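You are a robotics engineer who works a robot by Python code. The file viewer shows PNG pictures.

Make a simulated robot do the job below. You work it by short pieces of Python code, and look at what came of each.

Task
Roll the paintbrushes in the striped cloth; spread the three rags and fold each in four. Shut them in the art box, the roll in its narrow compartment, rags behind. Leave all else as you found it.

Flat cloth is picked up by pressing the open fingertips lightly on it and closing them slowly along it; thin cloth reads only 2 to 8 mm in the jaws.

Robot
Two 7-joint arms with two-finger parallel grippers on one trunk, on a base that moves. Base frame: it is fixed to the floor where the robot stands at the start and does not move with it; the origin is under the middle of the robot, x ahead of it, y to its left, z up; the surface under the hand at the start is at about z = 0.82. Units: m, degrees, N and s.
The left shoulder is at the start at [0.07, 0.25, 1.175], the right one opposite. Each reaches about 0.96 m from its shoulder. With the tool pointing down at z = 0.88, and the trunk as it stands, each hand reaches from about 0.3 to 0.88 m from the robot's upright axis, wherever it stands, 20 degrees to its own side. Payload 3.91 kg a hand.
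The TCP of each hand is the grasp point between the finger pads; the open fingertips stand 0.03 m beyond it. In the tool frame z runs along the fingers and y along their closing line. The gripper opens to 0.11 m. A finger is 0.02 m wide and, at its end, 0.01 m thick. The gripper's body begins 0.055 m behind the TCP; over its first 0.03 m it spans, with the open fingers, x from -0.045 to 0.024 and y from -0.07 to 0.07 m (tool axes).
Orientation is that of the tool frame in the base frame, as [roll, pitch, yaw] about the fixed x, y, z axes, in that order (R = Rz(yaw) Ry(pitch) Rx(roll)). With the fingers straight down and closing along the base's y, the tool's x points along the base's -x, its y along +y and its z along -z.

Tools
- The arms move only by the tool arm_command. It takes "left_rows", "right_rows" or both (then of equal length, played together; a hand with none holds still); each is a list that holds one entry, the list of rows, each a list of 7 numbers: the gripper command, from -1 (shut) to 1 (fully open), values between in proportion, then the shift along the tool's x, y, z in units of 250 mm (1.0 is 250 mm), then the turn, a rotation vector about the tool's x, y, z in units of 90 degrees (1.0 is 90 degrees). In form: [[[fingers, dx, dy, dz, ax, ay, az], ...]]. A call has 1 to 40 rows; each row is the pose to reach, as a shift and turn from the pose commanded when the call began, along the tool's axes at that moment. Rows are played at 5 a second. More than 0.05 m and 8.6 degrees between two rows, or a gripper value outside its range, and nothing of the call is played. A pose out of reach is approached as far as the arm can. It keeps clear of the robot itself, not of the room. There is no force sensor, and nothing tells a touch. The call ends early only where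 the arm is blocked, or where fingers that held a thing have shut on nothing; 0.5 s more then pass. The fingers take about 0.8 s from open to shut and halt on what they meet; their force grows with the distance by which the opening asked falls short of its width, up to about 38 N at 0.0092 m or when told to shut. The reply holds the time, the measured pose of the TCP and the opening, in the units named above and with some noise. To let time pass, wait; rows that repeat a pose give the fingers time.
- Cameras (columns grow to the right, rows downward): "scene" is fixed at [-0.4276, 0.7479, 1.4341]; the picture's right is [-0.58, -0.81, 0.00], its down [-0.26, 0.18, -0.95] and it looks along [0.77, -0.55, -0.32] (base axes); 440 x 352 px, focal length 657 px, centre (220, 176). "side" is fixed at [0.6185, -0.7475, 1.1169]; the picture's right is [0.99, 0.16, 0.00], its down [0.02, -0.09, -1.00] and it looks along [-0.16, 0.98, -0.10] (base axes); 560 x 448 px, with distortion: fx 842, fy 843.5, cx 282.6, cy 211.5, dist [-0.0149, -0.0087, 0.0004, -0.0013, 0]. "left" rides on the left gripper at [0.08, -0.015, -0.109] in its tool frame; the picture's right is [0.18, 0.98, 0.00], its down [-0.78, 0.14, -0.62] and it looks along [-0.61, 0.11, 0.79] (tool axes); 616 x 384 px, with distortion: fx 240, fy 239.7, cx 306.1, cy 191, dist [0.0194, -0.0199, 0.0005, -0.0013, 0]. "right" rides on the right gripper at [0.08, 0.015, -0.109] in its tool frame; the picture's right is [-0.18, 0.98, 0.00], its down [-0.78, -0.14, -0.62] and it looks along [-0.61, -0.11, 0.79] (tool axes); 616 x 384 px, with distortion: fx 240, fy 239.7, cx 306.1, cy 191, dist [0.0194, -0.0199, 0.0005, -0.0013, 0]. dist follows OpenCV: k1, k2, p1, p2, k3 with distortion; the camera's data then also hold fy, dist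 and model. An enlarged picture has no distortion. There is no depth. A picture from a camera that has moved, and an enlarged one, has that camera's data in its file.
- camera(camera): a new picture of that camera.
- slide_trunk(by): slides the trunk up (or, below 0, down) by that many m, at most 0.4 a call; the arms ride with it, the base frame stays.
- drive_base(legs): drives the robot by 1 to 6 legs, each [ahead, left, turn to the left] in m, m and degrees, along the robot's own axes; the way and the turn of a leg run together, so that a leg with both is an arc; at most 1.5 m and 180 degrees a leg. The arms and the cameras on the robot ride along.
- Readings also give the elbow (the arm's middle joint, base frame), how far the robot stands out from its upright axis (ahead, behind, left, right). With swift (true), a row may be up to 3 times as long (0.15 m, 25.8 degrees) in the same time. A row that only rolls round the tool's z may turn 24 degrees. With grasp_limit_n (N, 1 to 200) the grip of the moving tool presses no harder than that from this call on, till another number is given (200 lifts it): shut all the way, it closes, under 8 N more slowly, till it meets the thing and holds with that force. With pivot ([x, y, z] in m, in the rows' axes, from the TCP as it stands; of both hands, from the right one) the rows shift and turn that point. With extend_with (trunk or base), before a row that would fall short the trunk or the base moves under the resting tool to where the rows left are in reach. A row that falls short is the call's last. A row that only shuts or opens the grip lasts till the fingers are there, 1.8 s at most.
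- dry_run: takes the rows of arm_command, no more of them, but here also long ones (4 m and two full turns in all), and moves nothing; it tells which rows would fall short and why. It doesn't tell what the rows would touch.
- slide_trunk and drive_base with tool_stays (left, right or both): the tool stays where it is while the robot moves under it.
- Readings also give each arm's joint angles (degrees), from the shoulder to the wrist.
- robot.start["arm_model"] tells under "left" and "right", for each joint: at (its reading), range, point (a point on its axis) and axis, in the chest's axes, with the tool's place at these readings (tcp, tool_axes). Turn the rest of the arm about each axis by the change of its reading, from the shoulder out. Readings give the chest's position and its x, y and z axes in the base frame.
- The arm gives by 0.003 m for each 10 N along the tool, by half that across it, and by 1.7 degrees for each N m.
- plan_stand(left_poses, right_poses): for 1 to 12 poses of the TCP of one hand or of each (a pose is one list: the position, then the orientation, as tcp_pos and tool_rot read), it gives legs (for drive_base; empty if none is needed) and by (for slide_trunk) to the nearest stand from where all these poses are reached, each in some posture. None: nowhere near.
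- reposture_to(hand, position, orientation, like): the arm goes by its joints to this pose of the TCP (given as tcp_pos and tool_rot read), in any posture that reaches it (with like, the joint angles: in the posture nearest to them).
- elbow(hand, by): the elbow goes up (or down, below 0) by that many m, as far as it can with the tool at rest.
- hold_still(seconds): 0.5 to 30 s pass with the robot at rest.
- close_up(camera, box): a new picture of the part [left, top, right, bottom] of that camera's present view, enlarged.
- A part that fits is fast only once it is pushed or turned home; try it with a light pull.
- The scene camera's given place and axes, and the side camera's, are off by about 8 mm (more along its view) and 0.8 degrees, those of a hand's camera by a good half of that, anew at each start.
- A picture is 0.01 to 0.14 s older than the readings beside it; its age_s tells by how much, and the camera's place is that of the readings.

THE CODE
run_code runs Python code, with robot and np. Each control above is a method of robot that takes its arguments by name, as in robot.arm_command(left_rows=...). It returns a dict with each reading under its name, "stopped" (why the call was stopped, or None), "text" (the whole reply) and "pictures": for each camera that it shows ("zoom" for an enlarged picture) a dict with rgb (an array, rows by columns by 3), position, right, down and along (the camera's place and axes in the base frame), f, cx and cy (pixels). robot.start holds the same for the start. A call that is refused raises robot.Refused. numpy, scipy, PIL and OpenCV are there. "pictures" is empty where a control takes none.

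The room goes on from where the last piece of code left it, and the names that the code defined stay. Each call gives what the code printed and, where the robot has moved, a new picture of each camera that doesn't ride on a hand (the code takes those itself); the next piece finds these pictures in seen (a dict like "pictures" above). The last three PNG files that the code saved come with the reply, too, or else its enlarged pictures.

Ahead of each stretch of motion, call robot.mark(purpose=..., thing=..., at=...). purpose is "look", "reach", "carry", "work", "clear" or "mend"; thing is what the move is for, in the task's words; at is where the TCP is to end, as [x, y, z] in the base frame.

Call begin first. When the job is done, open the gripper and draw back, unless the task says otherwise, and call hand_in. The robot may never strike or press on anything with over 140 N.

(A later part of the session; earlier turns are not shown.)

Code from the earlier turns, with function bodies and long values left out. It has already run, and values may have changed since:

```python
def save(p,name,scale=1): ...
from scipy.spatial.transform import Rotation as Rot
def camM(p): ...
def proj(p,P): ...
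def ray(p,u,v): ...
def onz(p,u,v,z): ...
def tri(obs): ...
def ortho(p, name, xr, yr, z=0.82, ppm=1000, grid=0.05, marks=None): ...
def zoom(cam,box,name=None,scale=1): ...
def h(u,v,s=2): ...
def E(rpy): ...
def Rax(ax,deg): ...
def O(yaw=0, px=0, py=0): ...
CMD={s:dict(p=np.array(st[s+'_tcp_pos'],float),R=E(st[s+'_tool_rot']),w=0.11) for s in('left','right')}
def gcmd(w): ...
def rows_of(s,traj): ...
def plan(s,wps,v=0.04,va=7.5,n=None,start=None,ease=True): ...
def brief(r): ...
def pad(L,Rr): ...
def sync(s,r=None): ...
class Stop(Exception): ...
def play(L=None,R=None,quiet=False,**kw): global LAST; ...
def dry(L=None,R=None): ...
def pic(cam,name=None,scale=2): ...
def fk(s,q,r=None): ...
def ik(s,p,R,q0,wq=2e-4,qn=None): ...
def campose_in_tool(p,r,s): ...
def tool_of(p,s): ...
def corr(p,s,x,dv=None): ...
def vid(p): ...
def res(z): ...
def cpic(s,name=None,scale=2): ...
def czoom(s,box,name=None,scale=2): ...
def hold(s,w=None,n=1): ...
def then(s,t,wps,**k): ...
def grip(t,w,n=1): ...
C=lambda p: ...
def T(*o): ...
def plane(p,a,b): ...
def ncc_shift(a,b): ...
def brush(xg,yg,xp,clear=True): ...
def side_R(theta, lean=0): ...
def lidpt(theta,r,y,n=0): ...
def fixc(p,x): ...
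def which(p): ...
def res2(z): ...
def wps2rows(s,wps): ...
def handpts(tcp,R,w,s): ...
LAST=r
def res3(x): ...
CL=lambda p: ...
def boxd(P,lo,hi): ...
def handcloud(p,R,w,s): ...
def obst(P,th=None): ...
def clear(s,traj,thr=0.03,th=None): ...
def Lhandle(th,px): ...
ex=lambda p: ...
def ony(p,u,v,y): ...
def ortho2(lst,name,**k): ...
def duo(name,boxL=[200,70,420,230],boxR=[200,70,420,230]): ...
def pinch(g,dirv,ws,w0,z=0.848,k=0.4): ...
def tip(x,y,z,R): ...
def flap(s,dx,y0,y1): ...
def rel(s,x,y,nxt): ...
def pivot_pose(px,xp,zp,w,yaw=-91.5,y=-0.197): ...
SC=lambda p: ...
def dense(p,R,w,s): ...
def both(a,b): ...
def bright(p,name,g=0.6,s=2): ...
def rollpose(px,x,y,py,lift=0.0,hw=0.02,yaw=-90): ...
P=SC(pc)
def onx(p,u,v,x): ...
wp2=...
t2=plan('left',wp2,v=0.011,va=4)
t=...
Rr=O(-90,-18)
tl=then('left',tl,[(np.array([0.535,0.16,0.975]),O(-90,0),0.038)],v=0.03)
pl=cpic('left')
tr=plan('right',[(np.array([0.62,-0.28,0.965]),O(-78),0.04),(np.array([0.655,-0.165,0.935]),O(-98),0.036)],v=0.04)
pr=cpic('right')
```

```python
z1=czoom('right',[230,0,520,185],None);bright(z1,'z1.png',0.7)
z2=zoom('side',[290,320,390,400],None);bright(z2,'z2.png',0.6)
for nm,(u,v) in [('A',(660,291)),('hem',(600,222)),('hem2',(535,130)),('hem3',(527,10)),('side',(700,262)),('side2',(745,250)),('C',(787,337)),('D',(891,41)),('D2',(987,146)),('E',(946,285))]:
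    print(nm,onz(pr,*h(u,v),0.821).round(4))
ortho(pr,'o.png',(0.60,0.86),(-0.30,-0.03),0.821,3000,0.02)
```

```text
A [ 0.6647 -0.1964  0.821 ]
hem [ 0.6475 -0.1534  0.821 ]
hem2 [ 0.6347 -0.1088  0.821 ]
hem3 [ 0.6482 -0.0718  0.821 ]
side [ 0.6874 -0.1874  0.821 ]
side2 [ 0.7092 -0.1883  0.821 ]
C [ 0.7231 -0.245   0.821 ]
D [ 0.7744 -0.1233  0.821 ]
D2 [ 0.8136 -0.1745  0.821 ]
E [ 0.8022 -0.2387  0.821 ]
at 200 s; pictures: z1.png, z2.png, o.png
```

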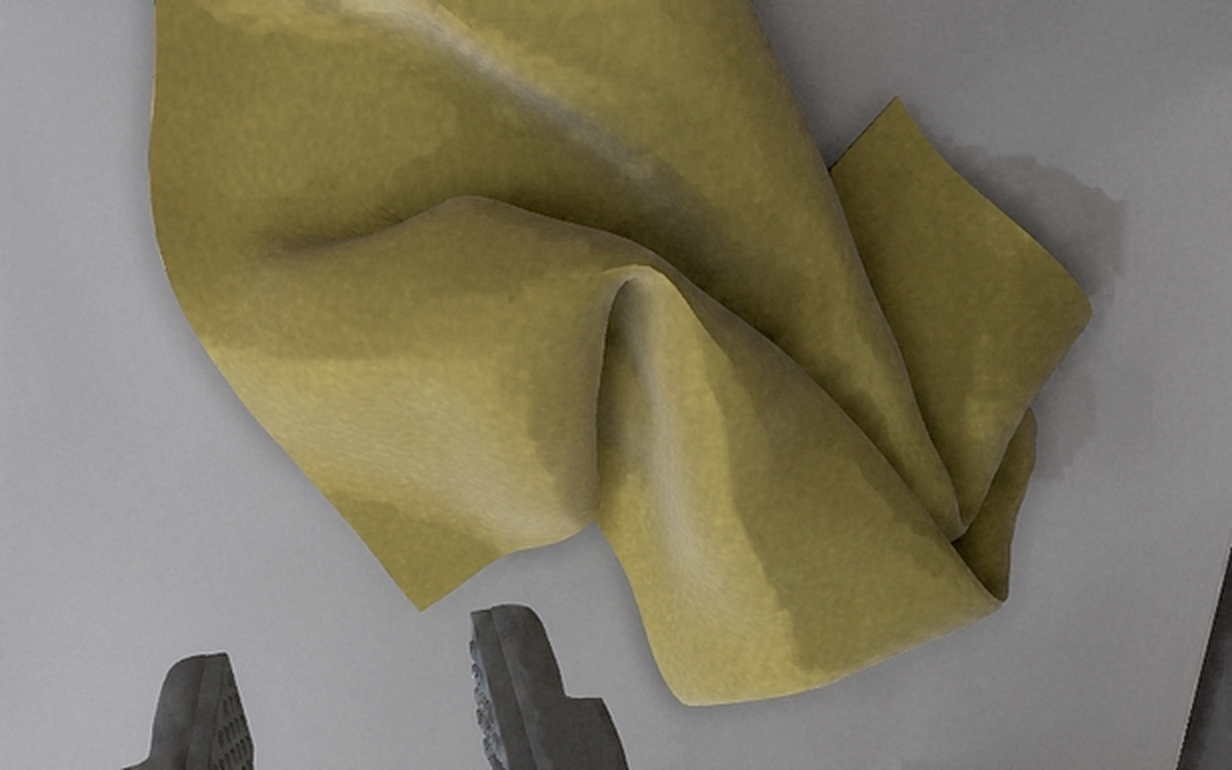

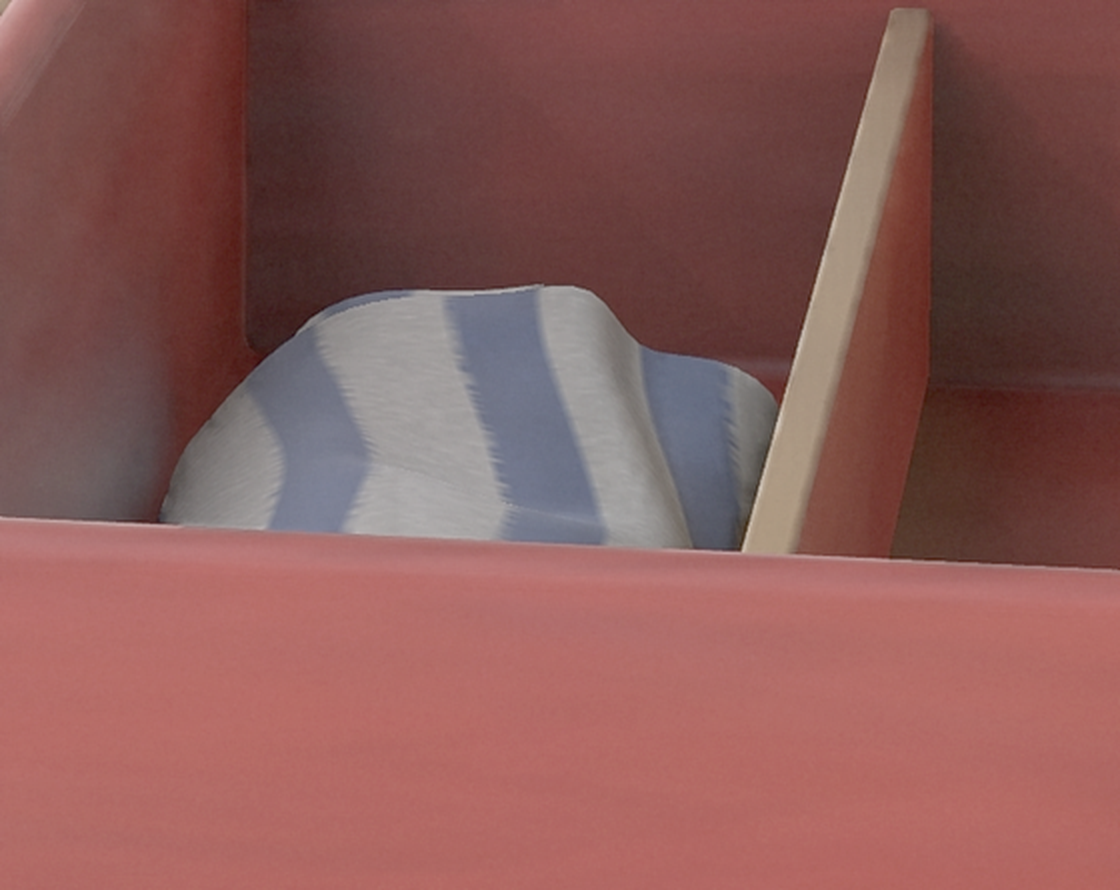

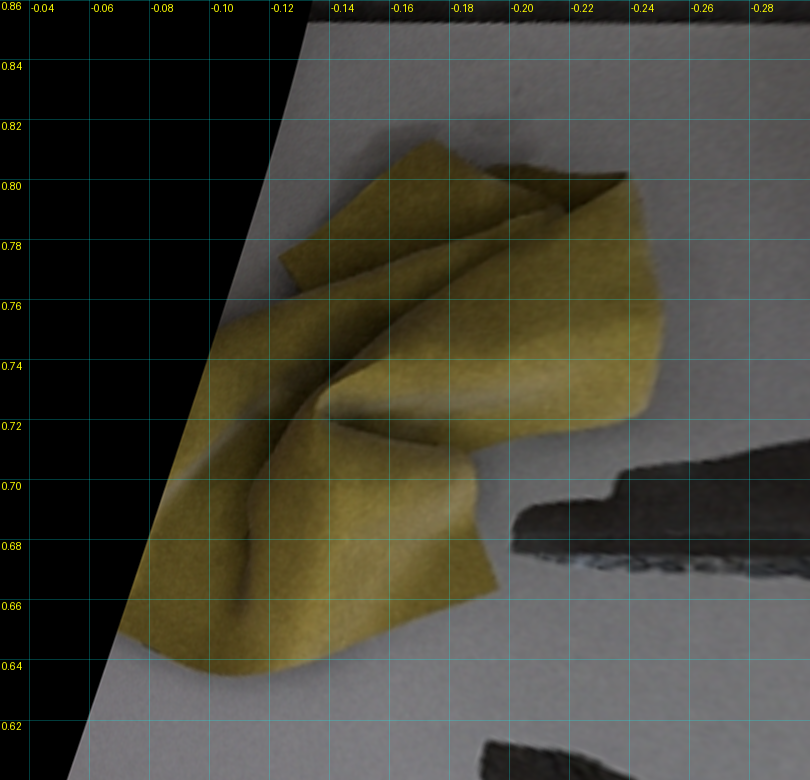

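```python
print(tri([(P,*h(179,275)),(pr,*h(660,291))]))
print(onz(P,*h(179,275),0.821),onz(P,*h(130,306),0.821),onz(P,*h(95,322),0.821))
for z in (0.821,0.83,0.84): print(z,onz(pr,*h(660,291),z).round(4),onz(pr,*h(600,222),z).round(4))
```

```text
(array([ 0.66417001, -0.19879776,  0.81776228]), [0.000757154212597009, 0.0007571542125969699])
[ 0.65865133 -0.19490634  0.821     ] [ 0.64633758 -0.15895492  0.821     ] [ 0.64244806 -0.13786346  0.821     ]
0.821 [ 0.6647 -0.1964  0.821 ] [ 0.6475 -0.1534  0.821 ]
0.83 [ 0.6653 -0.1917  0.83  ] [ 0.6487 -0.1505  0.83  ]
0.84 [ 0.6659 -0.1865  0.84  ] [ 0.6501 -0.1472  0.84  ]
at 200 s; pictures: none, as the robot has not moved
```

```python
def uv(a): return np.array([np.cos(np.radians(a)),np.sin(np.radians(a)),0.0])
WS=[0.031,0.026,0.021,0.016,0.011,0]
def edge_pinch(s,H,ang,yaw,w0=0.036,off=0.005,z=0.848,via=None,start=None,v=0.035,ws=None):
    d=uv(ang);g=np.array([H[0],H[1],0])+d*(w0/2-off);Rr=O(yaw)
    t=plan(s,(via or [])+[(np.array([g[0],g[1],0.872]),Rr,w0),(np.array([g[0],g[1],0.856]),Rr,w0)],v=v,start=start)
    t=t+[(np.array([g[0],g[1],z]),Rr,w0)]
    ws=ws or [w for w in WS if w<w0-0.002]
    t=t+[(p,Rr,w) for p,_,w in pinch(g,d,ws,w0,z)]
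    return t
tr=edge_pinch('right',(0.6583,-0.183),22,-68)
clear('right',tr,0.03)
r=play(R=tr,grasp_limit_n=25)
pr=cpic('right');bright(pr,'pr.png',0.7)
```

```text
right n=13 {'fing-table': (0.0, 6)}
t=203.1 stop=None
  l p[0.535, 0.1604, 0.9752] rot[-179.9, 0.0, 90.0] w0.0369 err(mm)[0.  0.4 0.2] q[95, 66, -97, 110, 91, -87, -45]
  r p[0.6827, -0.1713, 0.8503] rot[179.7, -0.1, 112.1] w0.0000 err(mm)[0.5 2.  2.3] q[88, 4, -109, 62, -82, 72, -55]
at 203 s; pictures: scene, side, pr.png
```

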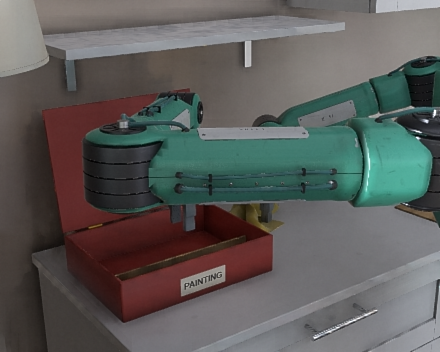

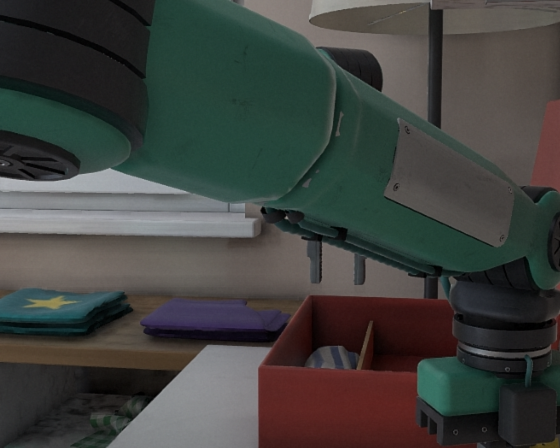

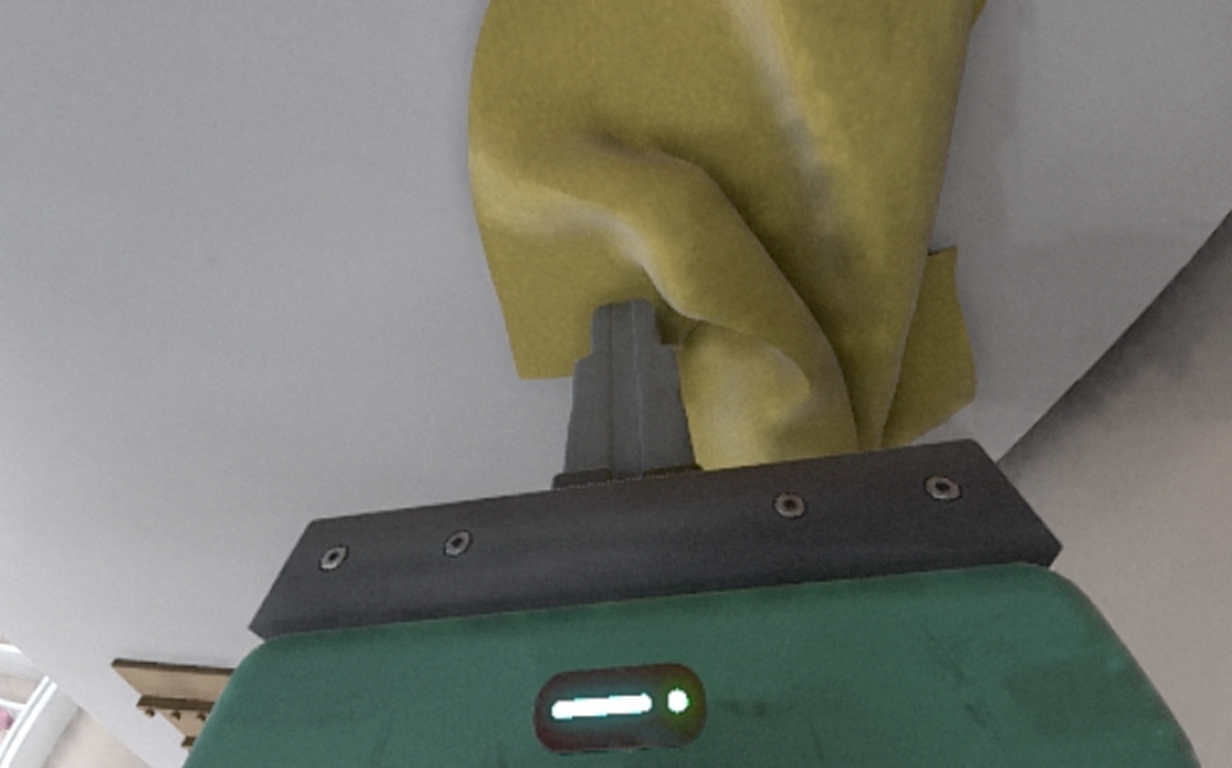

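```python
z1=czoom('right',[220,90,400,220],None);bright(z1,'z1.png',0.7)
for nm,(u,v) in [('A',(520,378)),('hem',(498,295)),('hem2',(474,200)),('side',(572,377)),('fold',(660,300)),('fold',(690,318)),('tip',(622,300))]:
    print(nm,onz(pr,*h(u,v),0.8205).round(4))
print(LAST['right_tcp_pos'],LAST['right_tool_rot'])
```

```text
A [ 0.6509 -0.199   0.8205]
hem [ 0.6412 -0.1671  0.8205]
hem2 [ 0.633  -0.1387  0.8205]
side [ 0.6692 -0.1948  0.8205]
fold [ 0.6921 -0.1584  0.8205]
fold [ 0.7036 -0.1629  0.8205]
tip [ 0.6802 -0.1609  0.8205]
[0.6827, -0.1713, 0.8503] [179.7, -0.1, 112.1]
at 203 s; pictures: z1.png
```

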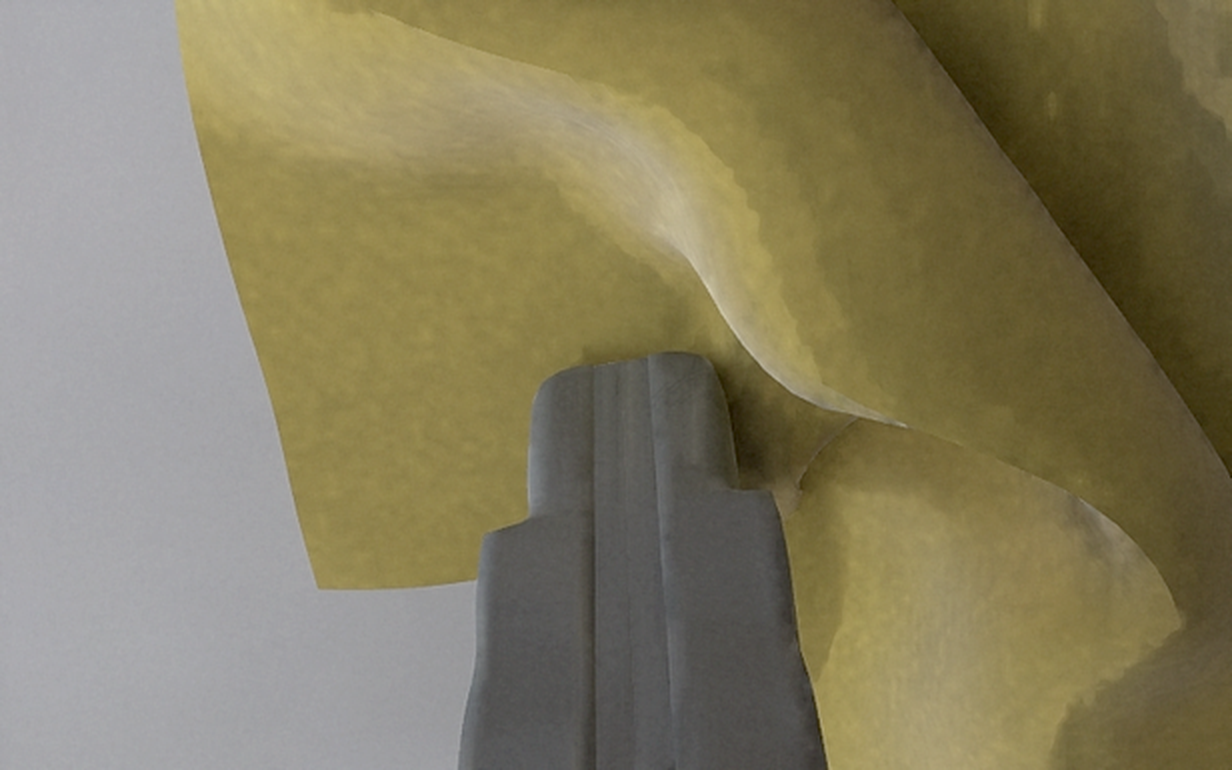

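```python
robot.mark(purpose='mend',thing='yellow rag',at=[0.666,-0.18,0.85])
d=uv(17);g=np.array([0.6468,-0.1856,0])+d*(0.018-0.007);Rr=O(-73)
p0=CMD['right']['p']
tr=[(np.array([p0[0],p0[1],0.856]),O(-68),0.0)]
tr=then('right',tr,[(np.array([g[0]+0.006,g[1]+0.003,0.859]),Rr,0.03),(np.array([g[0],g[1],0.855]),Rr,0.036)],v=0.015)
r=play(R=tr,grasp_limit_n=25)
pr=cpic('right');z1=czoom('right',[220,90,400,220],None);bright(z1,'z1.png',0.7)
```

```text
t=205.1 stop=None
  l p[0.5353, 0.1604, 0.9751] rot[-179.9, 0.0, 90.0] w0.0369 err(mm)[0.3 0.4 0.1] q[95, 66, -97, 110, 91, -87, -45]
  r p[0.6578, -0.1826, 0.8554] rot[179.9, 0.1, 107.2] w0.0363 err(mm)[ 0.5 -0.2  0.4] q[90, 7, -110, 70, -84, 71, -45]
at 205 s; pictures: scene, side, z1.png
```

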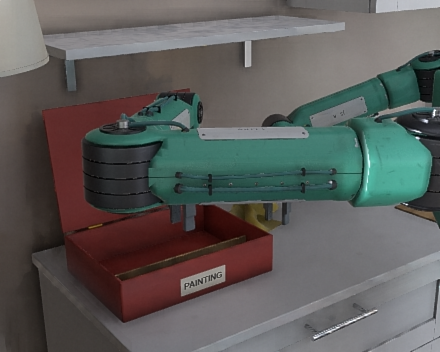

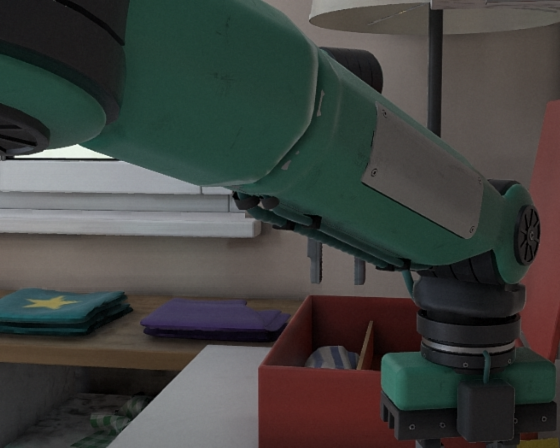

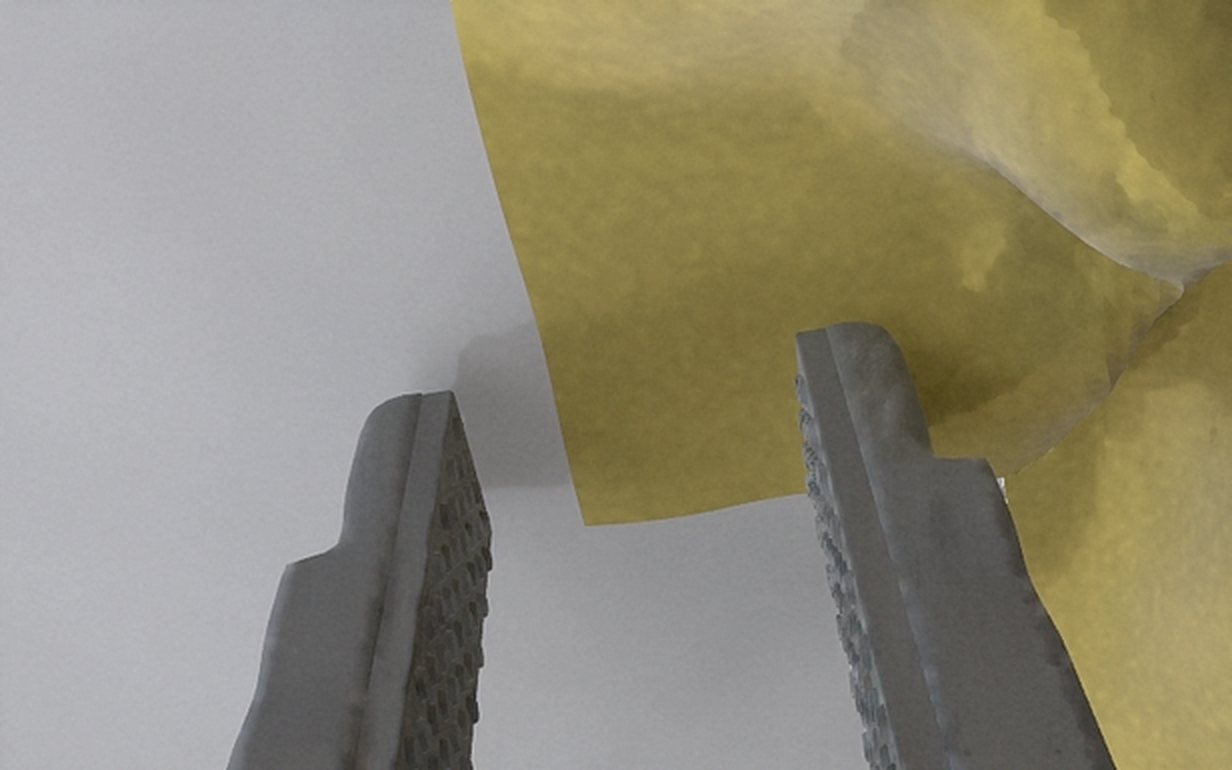

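```python
def OT(yaw,ang,tilt):
    # fingers point toward direction ang (deg, base) by tilt degrees
    ax=np.cross([0,0,-1.0],uv(ang));return Rot.from_rotvec(ax*np.radians(tilt))*O(yaw)
Rr=OT(-73,17,1.0);print(Rr.apply([0,0,1]))
g=g+d*0.002
tr=[(np.array([g[0],g[1],0.8505]),Rr,0.036),(np.array([g[0],g[1],0.848]),Rr,0.036)]+[(p,Rr,w) for p,_,w in pinch(g,d,WS,0.036,0.848)]
r=play(R=tr,grasp_limit_n=25)
pr=cpic('right');z1=czoom('right',[220,90,400,220],None);bright(z1,'z1.png',0.7)
```

```text
[ 0.01668982  0.00510259 -0.9998477 ]
t=206.9 stop=None
  l p[0.5349, 0.1608, 0.9753] rot[-180.0, 0.0, 90.0] w0.0369 err(mm)[-0.1  0.8  0.3] q[95, 66, -97, 110, 91, -87, -45]
  r p[0.6713, -0.1774, 0.8492] rot[179.0, 0.0, 107.2] w0.0025 err(mm)[-0.2  0.7  1.2] q[89, 6, -110, 66, -84, 70, -47]
at 207 s; pictures: scene, side, z1.png
```

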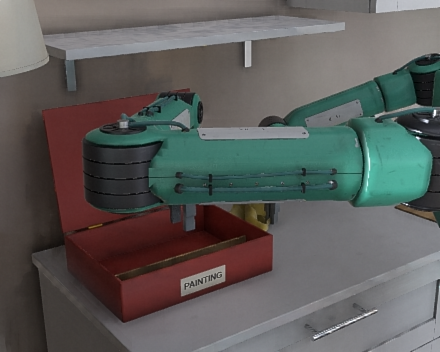

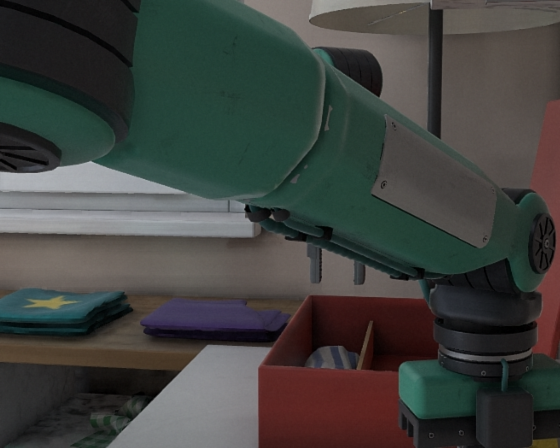

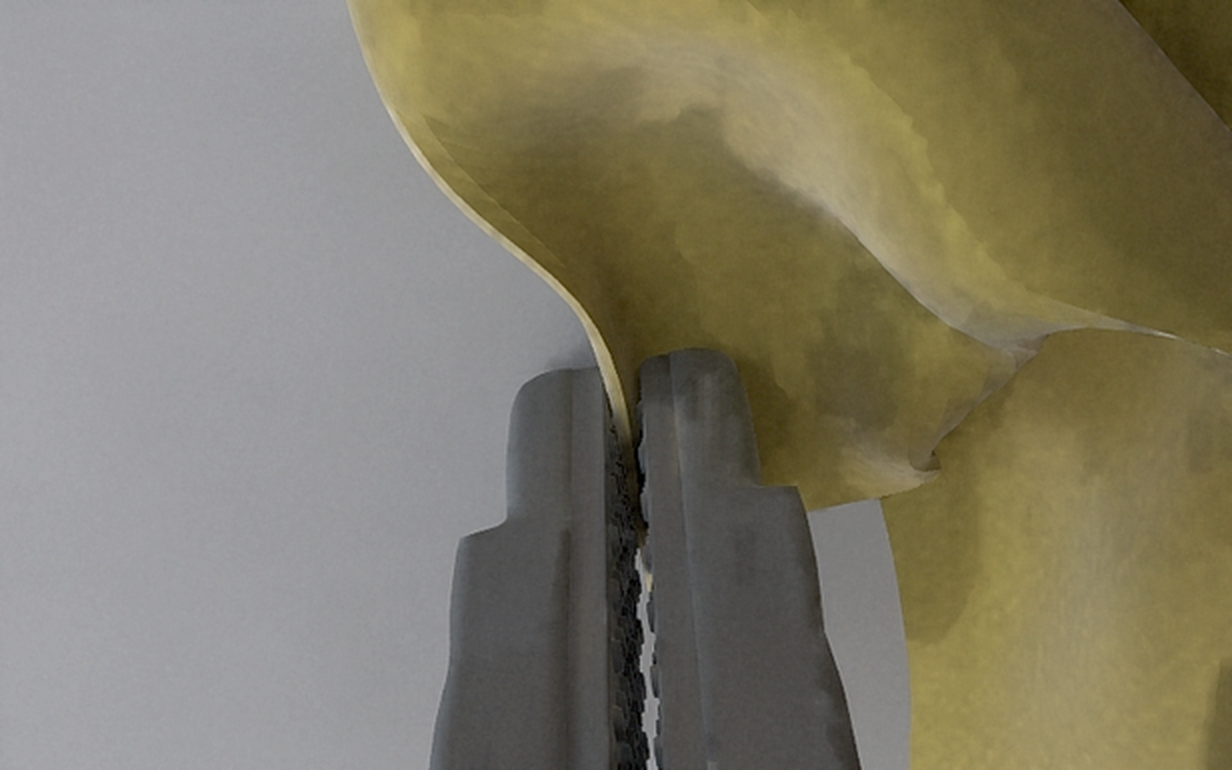

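```python
robot.mark(purpose='work',thing='yellow rag',at=[0.50,-0.385,0.885])
tr=plan('right',[(np.array([0.662,-0.19,0.875]),O(-75),0),(np.array([0.58,-0.29,0.895]),O(-84),0),(np.array([0.50,-0.385,0.885]),O(-90),0)],v=0.028)
tl=hold('left',n=3)+plan('left',[(np.array([0.545,0.0,0.975]),O(-95),0.036),(np.array([0.56,-0.125,0.95]),O(-100),0.036)],v=0.04)
clear('right',tr,0.03);clear('left',tl,0.04);both(tl,tr)
r=play(L=tl,R=tr,grasp_limit_n=25)
pl=cpic('left');bright(pl,'pl.png',0.7)
pr=cpic('right');bright(pr,'pr.png',0.7)
pc=SC(zoom('scene',[260,190,420,300],'pc.png',2))
```

```text
right n=12 {'fing-table': (0.013, 0)}
left n=12 {}
hands (0.102, 'body', 'cam', 11)
t=210.2 stop=None
  l p[0.5603, -0.1256, 0.9498] rot[-179.9, -0.2, 80.3] w0.0369 err(mm)[ 0.3 -0.6 -0.2] q[92, 28, -96, 102, 90, -84, -26]
  r p[0.5, -0.3859, 0.8843] rot[-179.9, 0.0, 90.0] w0.0025 err(mm)[ 0.  -0.9 -0.7] q[100, 42, -118, 116, -93, 68, -17]
at 210 s; pictures: scene, side, pl.png, pr.png, pc.png
```

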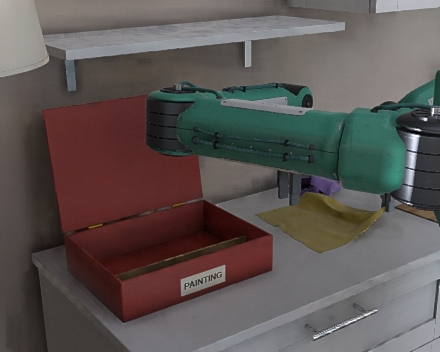

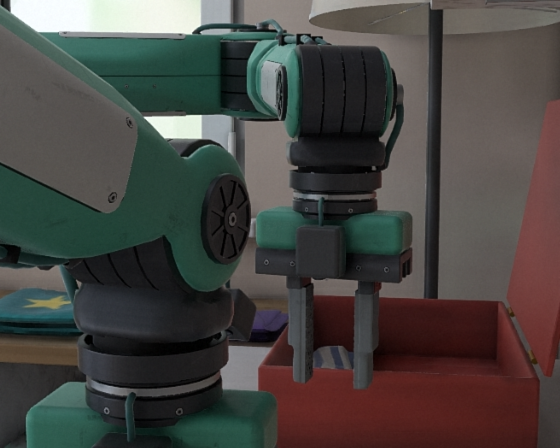

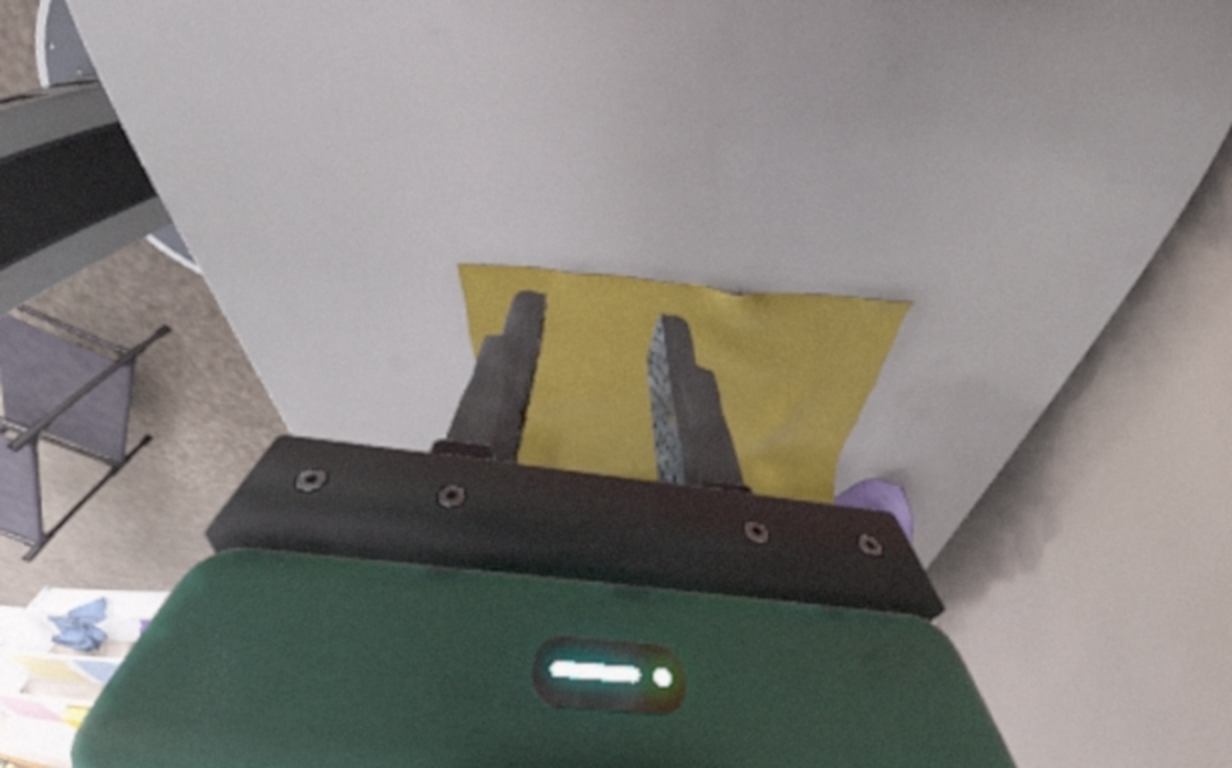

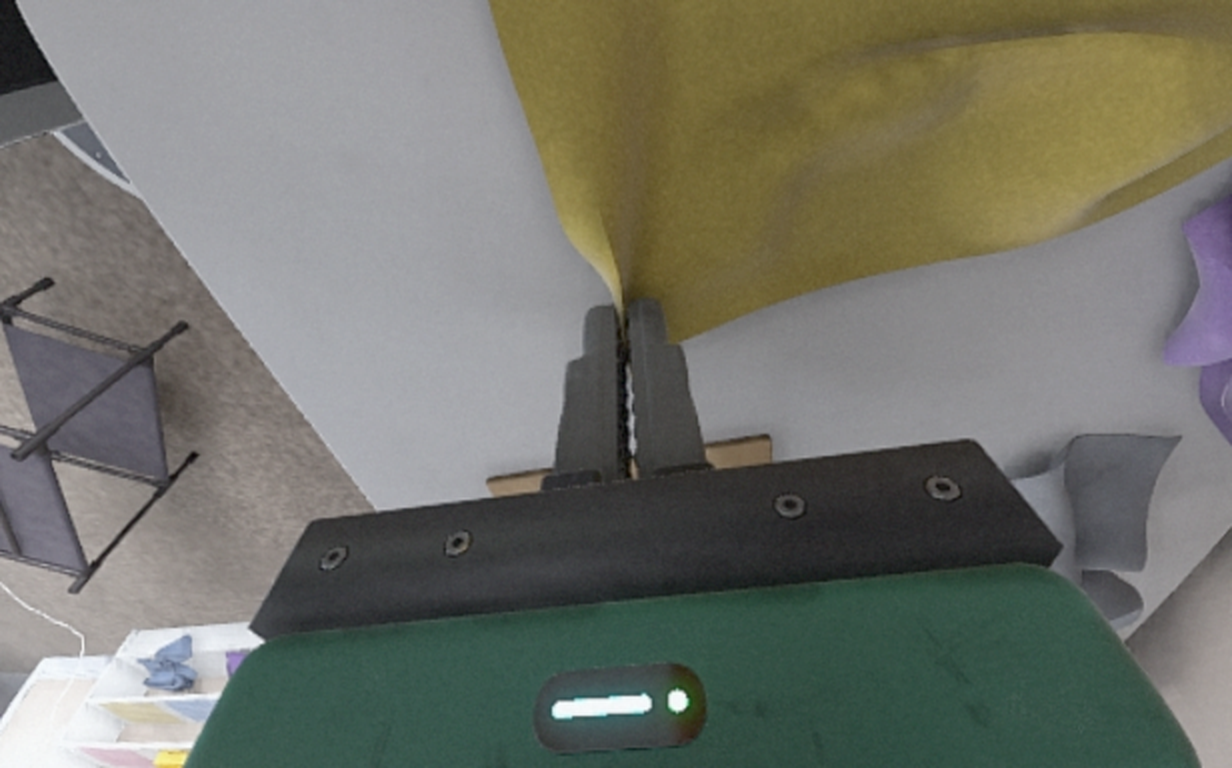

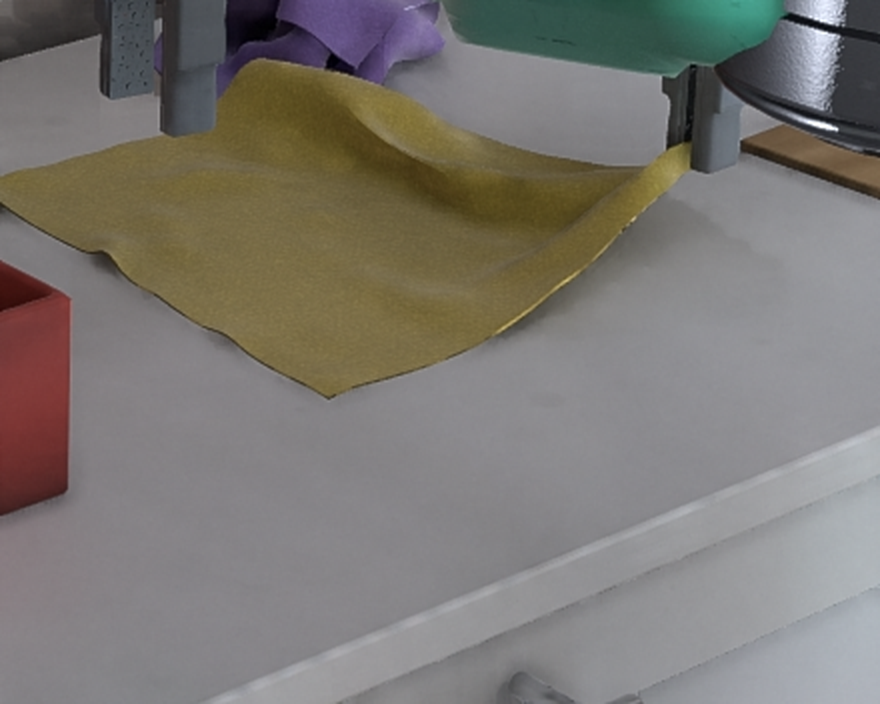

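```python
for nm,(u,v) in [('B',(459,264)),('hemB',(473,350)),('D',(913,301)),('hemD',(850,440))]:
    print(nm,onz(pl,*h(u,v),0.8205).round(4))
print(tri([(pl,*h(459,264)),(pc,*h(330,398))]), onz(pc,*h(330,398),0.8205),onz(pc,*h(420,368),0.8205))
ortho2([(pl,(0.42,0.80),(-0.45,-0.08)),(pc,(0.42,0.80),(-0.45,-0.08))],'o.png',z=0.8205,ppm=1800,grid=0.05)
```

```text
B [ 0.4828 -0.1505  0.8205]
hemB [ 0.4809 -0.2063  0.8205]
D [ 0.7327 -0.1679  0.8205]
hemD [ 0.7328 -0.2776  0.8205]
(array([ 0.48132439, -0.15276765,  0.81848025]), [0.0013253834221939763, 0.0013253834221938943]) [ 0.47874565 -0.15177404  0.8205    ] [ 0.47733324 -0.19887236  0.8205    ]
at 210 s; pictures: o.png
```

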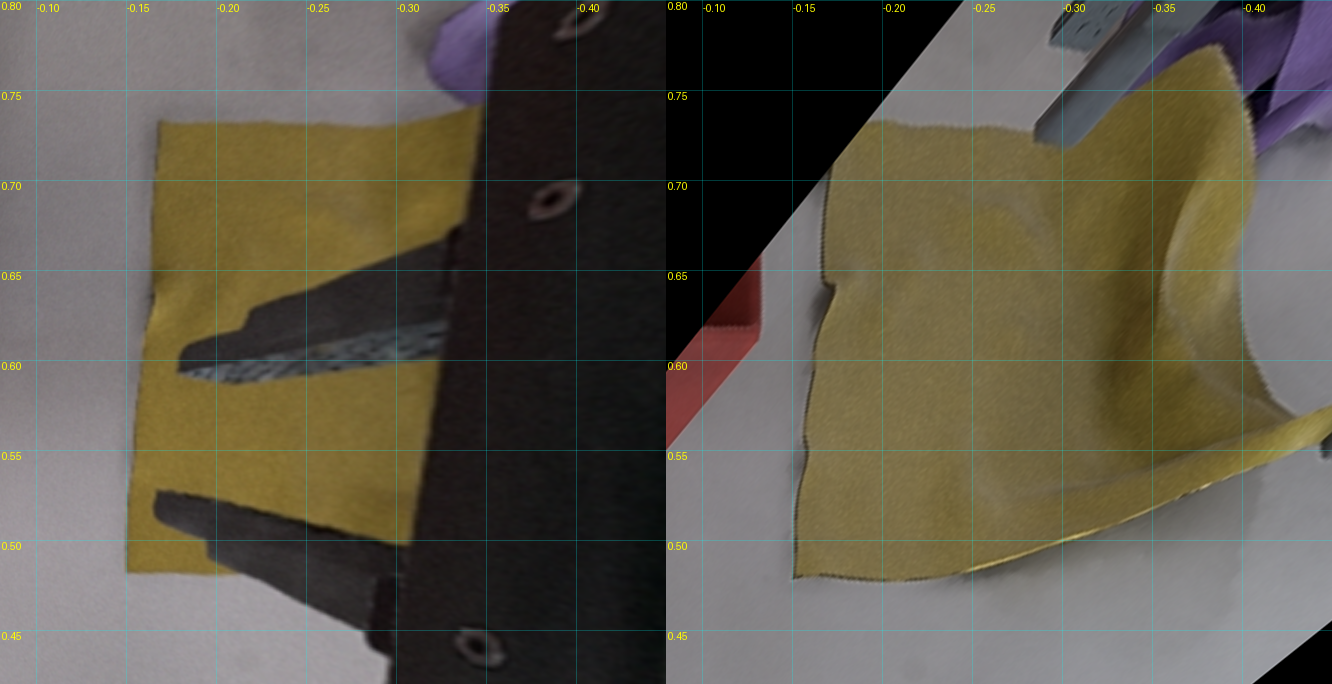

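```python
def edge_pinch(s,H,ang,yaw,w0=0.036,off=0.007,z=0.848,via=None,start=None,v=0.035,tilt=1.0,k=0.4):
    d=uv(ang);g=np.array([H[0],H[1],0])+d*(w0/2-off);Rr=OT(yaw,ang,tilt);g=g-d*0.03*np.sin(np.radians(tilt))
    t=plan(s,(via or [])+[(np.array([g[0],g[1],0.874]),Rr,w0),(np.array([g[0],g[1],0.854]),Rr,w0)],v=v,start=start)
    t=t+[(np.array([g[0],g[1],z]),Rr,w0)]
    ws=list(np.arange(w0-0.005,0.0105,-0.005))+[0]
    t=t+[(p,Rr,w) for p,_,w in pinch(g,d,ws,w0,z,k)]
    return t
robot.mark(purpose='reach',thing='yellow rag',at=[0.505,-0.165,0.85])
tl=edge_pinch('left',(0.4818,-0.165),0,-90)
clear('left',tl,0.03);both(tl,hold('right'))
r=play(L=tl,grasp_limit_n=25)
z1=czoom('left',[200,70,410,220],None);bright(z1,'z1.png',0.7)
```

```text
left n=12 {'fing-table': (-0.0, 5)}
hands (0.055, 'wrist', 'cam', 3)
t=212.9 stop=None
  l p[0.5055, -0.1656, 0.8501] rot[178.8, -0.3, 90.1] w0.0025 err(mm)[ 0.4 -0.6  2.1] q[84, 24, -102, 106, 79, -78, -5]
  r p[0.5003, -0.3855, 0.8845] rot[-180.0, 0.0, 90.0] w0.0025 err(mm)[ 0.3 -0.5 -0.5] q[100, 42, -118, 116, -93, 68, -17]
at 213 s; pictures: scene, side, z1.png
```

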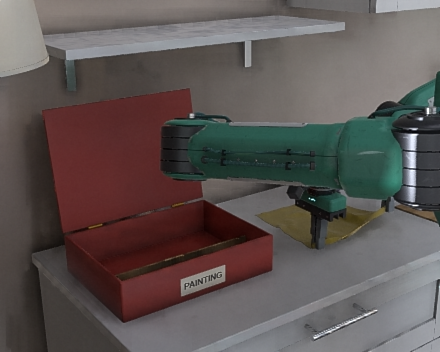

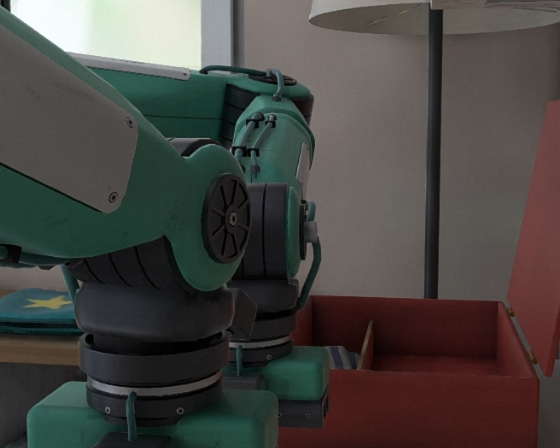

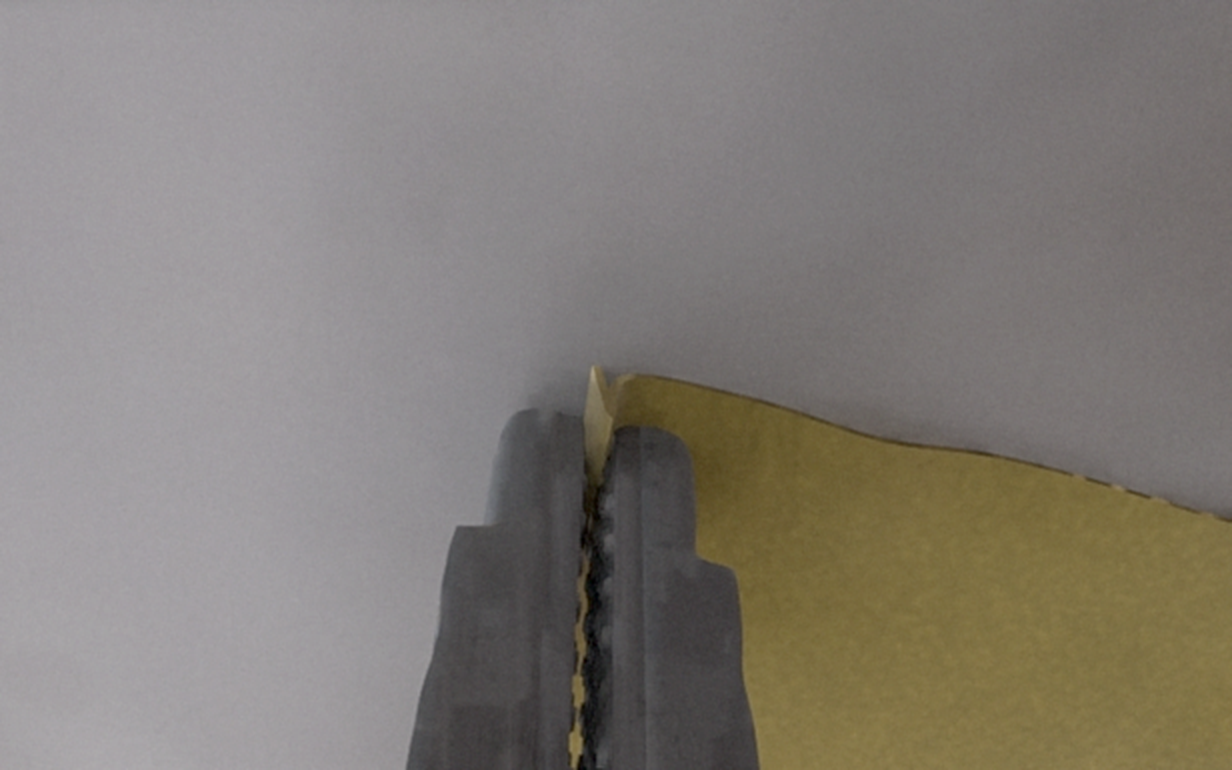

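```python
def two(wps,yl,yr,v=0.035,va=6,starts=(None,None),ease=True):
    # wps: (x_tip,z_tip,px,w); same number of rows for both hands
    def mk(s,y,n,st): return plan(s,[(tip(x,y,z,O(-90,px)),O(-90,px),w) for x,z,px,w in wps],v=v,va=va,n=n,start=st,ease=ease)
    n=max(len(mk('left',yl,None,starts[0])),len(mk('right',yr,None,starts[1])))
    return mk('left',yl,n,starts[0]),mk('right',yr,n,starts[1])
YL,YR=-0.1655,-0.3845
robot.mark(purpose='work',thing='yellow rag',at=[0.385,-0.165,1.10])
tl,tr=two([(0.50,0.885,0,0),(0.45,1.0,0,0),(0.385,1.07,0,0)],YL,YR,v=0.03)
clear('left',tl);clear('right',tr);both(tl,tr);dry(L=tl,R=tr)
r=play(L=tl,R=tr,grasp_limit_n=25)
pl=cpic('left');bright(pl,'pl.png',0.7)
pr=cpic('right');bright(pr,'pr.png',0.7)
```

```text
left n=11 {'fing-table': (0.016, 0)}
right n=11 {}
hands (0.054, 'wrist', 'cam', 1)
every row is in reach
t=216.1 stop=None
  l p[0.3851, -0.1658, 1.0994] rot[179.8, 0.0, 90.0] w0.0025 err(mm)[ 0.1 -0.3 -0.6] q[105, 25, -84, 124, 108, -93, 10]
  r p[0.3847, -0.385, 1.0991] rot[-179.9, -0.2, 90.0] w0.0025 err(mm)[-0.3 -0.5 -0.9] q[123, 50, -104, 134, -66, 85, -10]
at 218 s; pictures: scene, side, pl.png, pr.png
```

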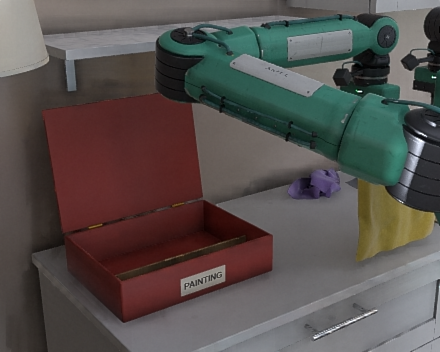

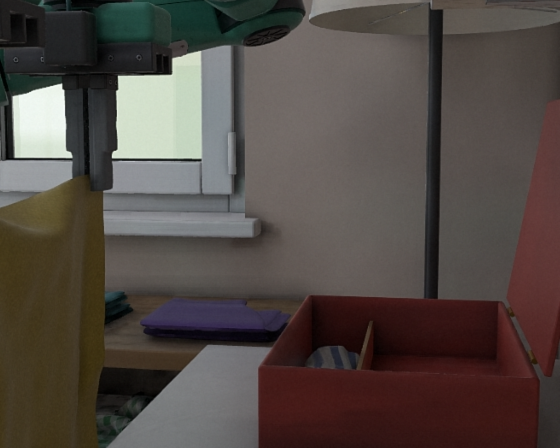

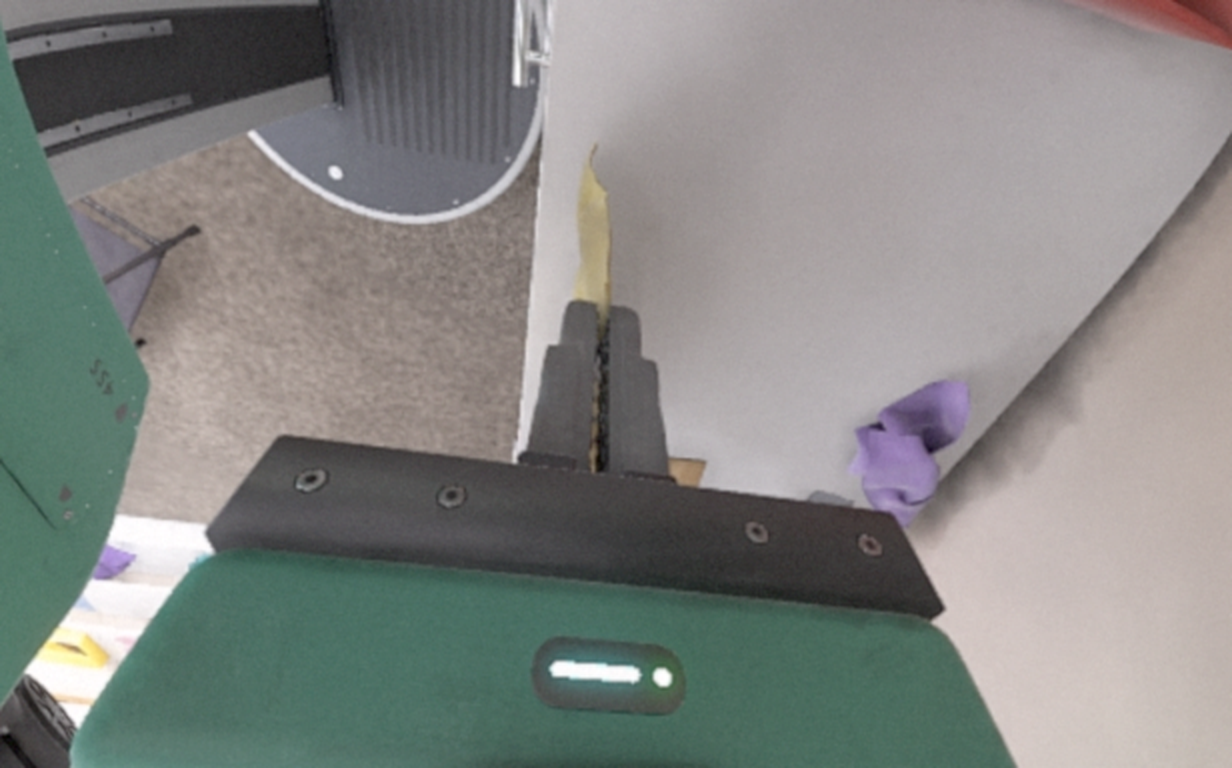

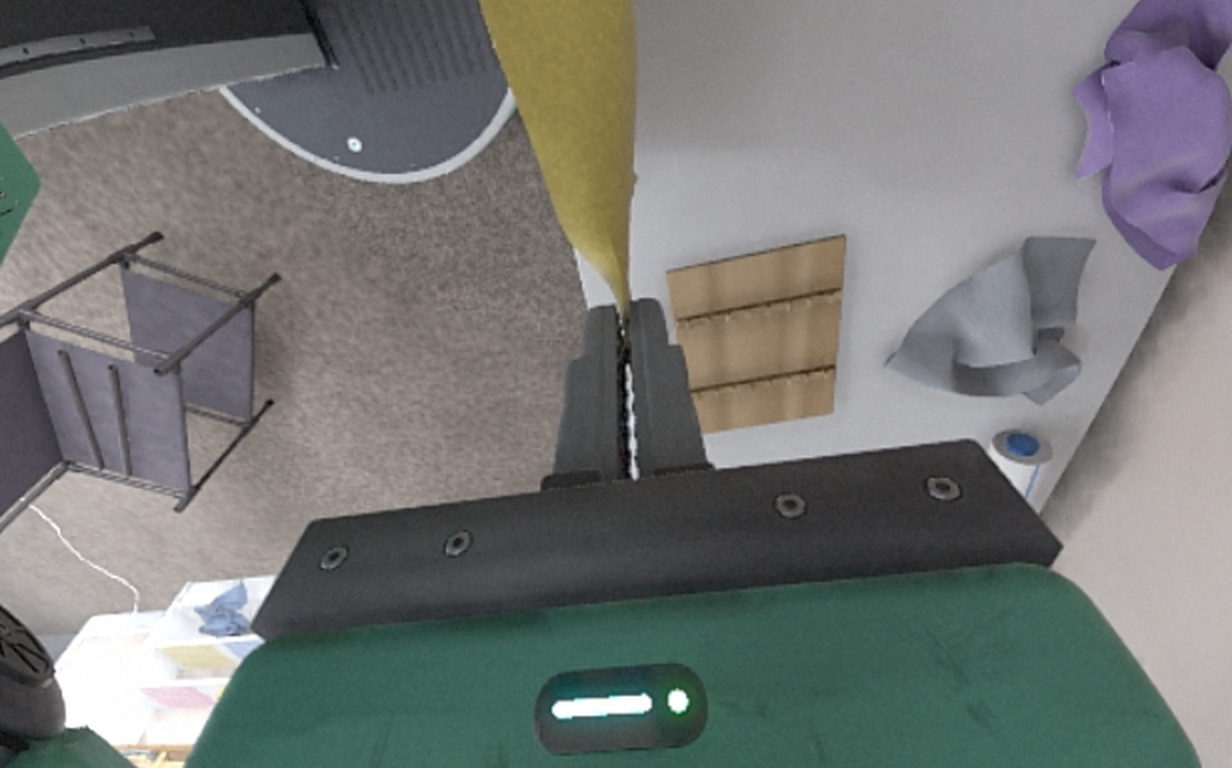

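```python
pc=SC(zoom('scene',[330,160,440,280],'pc.png',2))
hi_r=czoom('right',[420,0,616,230],None);bright(hi_r,'z1.png',0.7)
hi_l=czoom('left',[400,170,520,280],None);bright(hi_l,'z2.png',0.7)
hi_s=SC(zoom('scene',[280,160,350,210],None))
```

```text
at 219 s; pictures: pc.png, z1.png, z2.png
```

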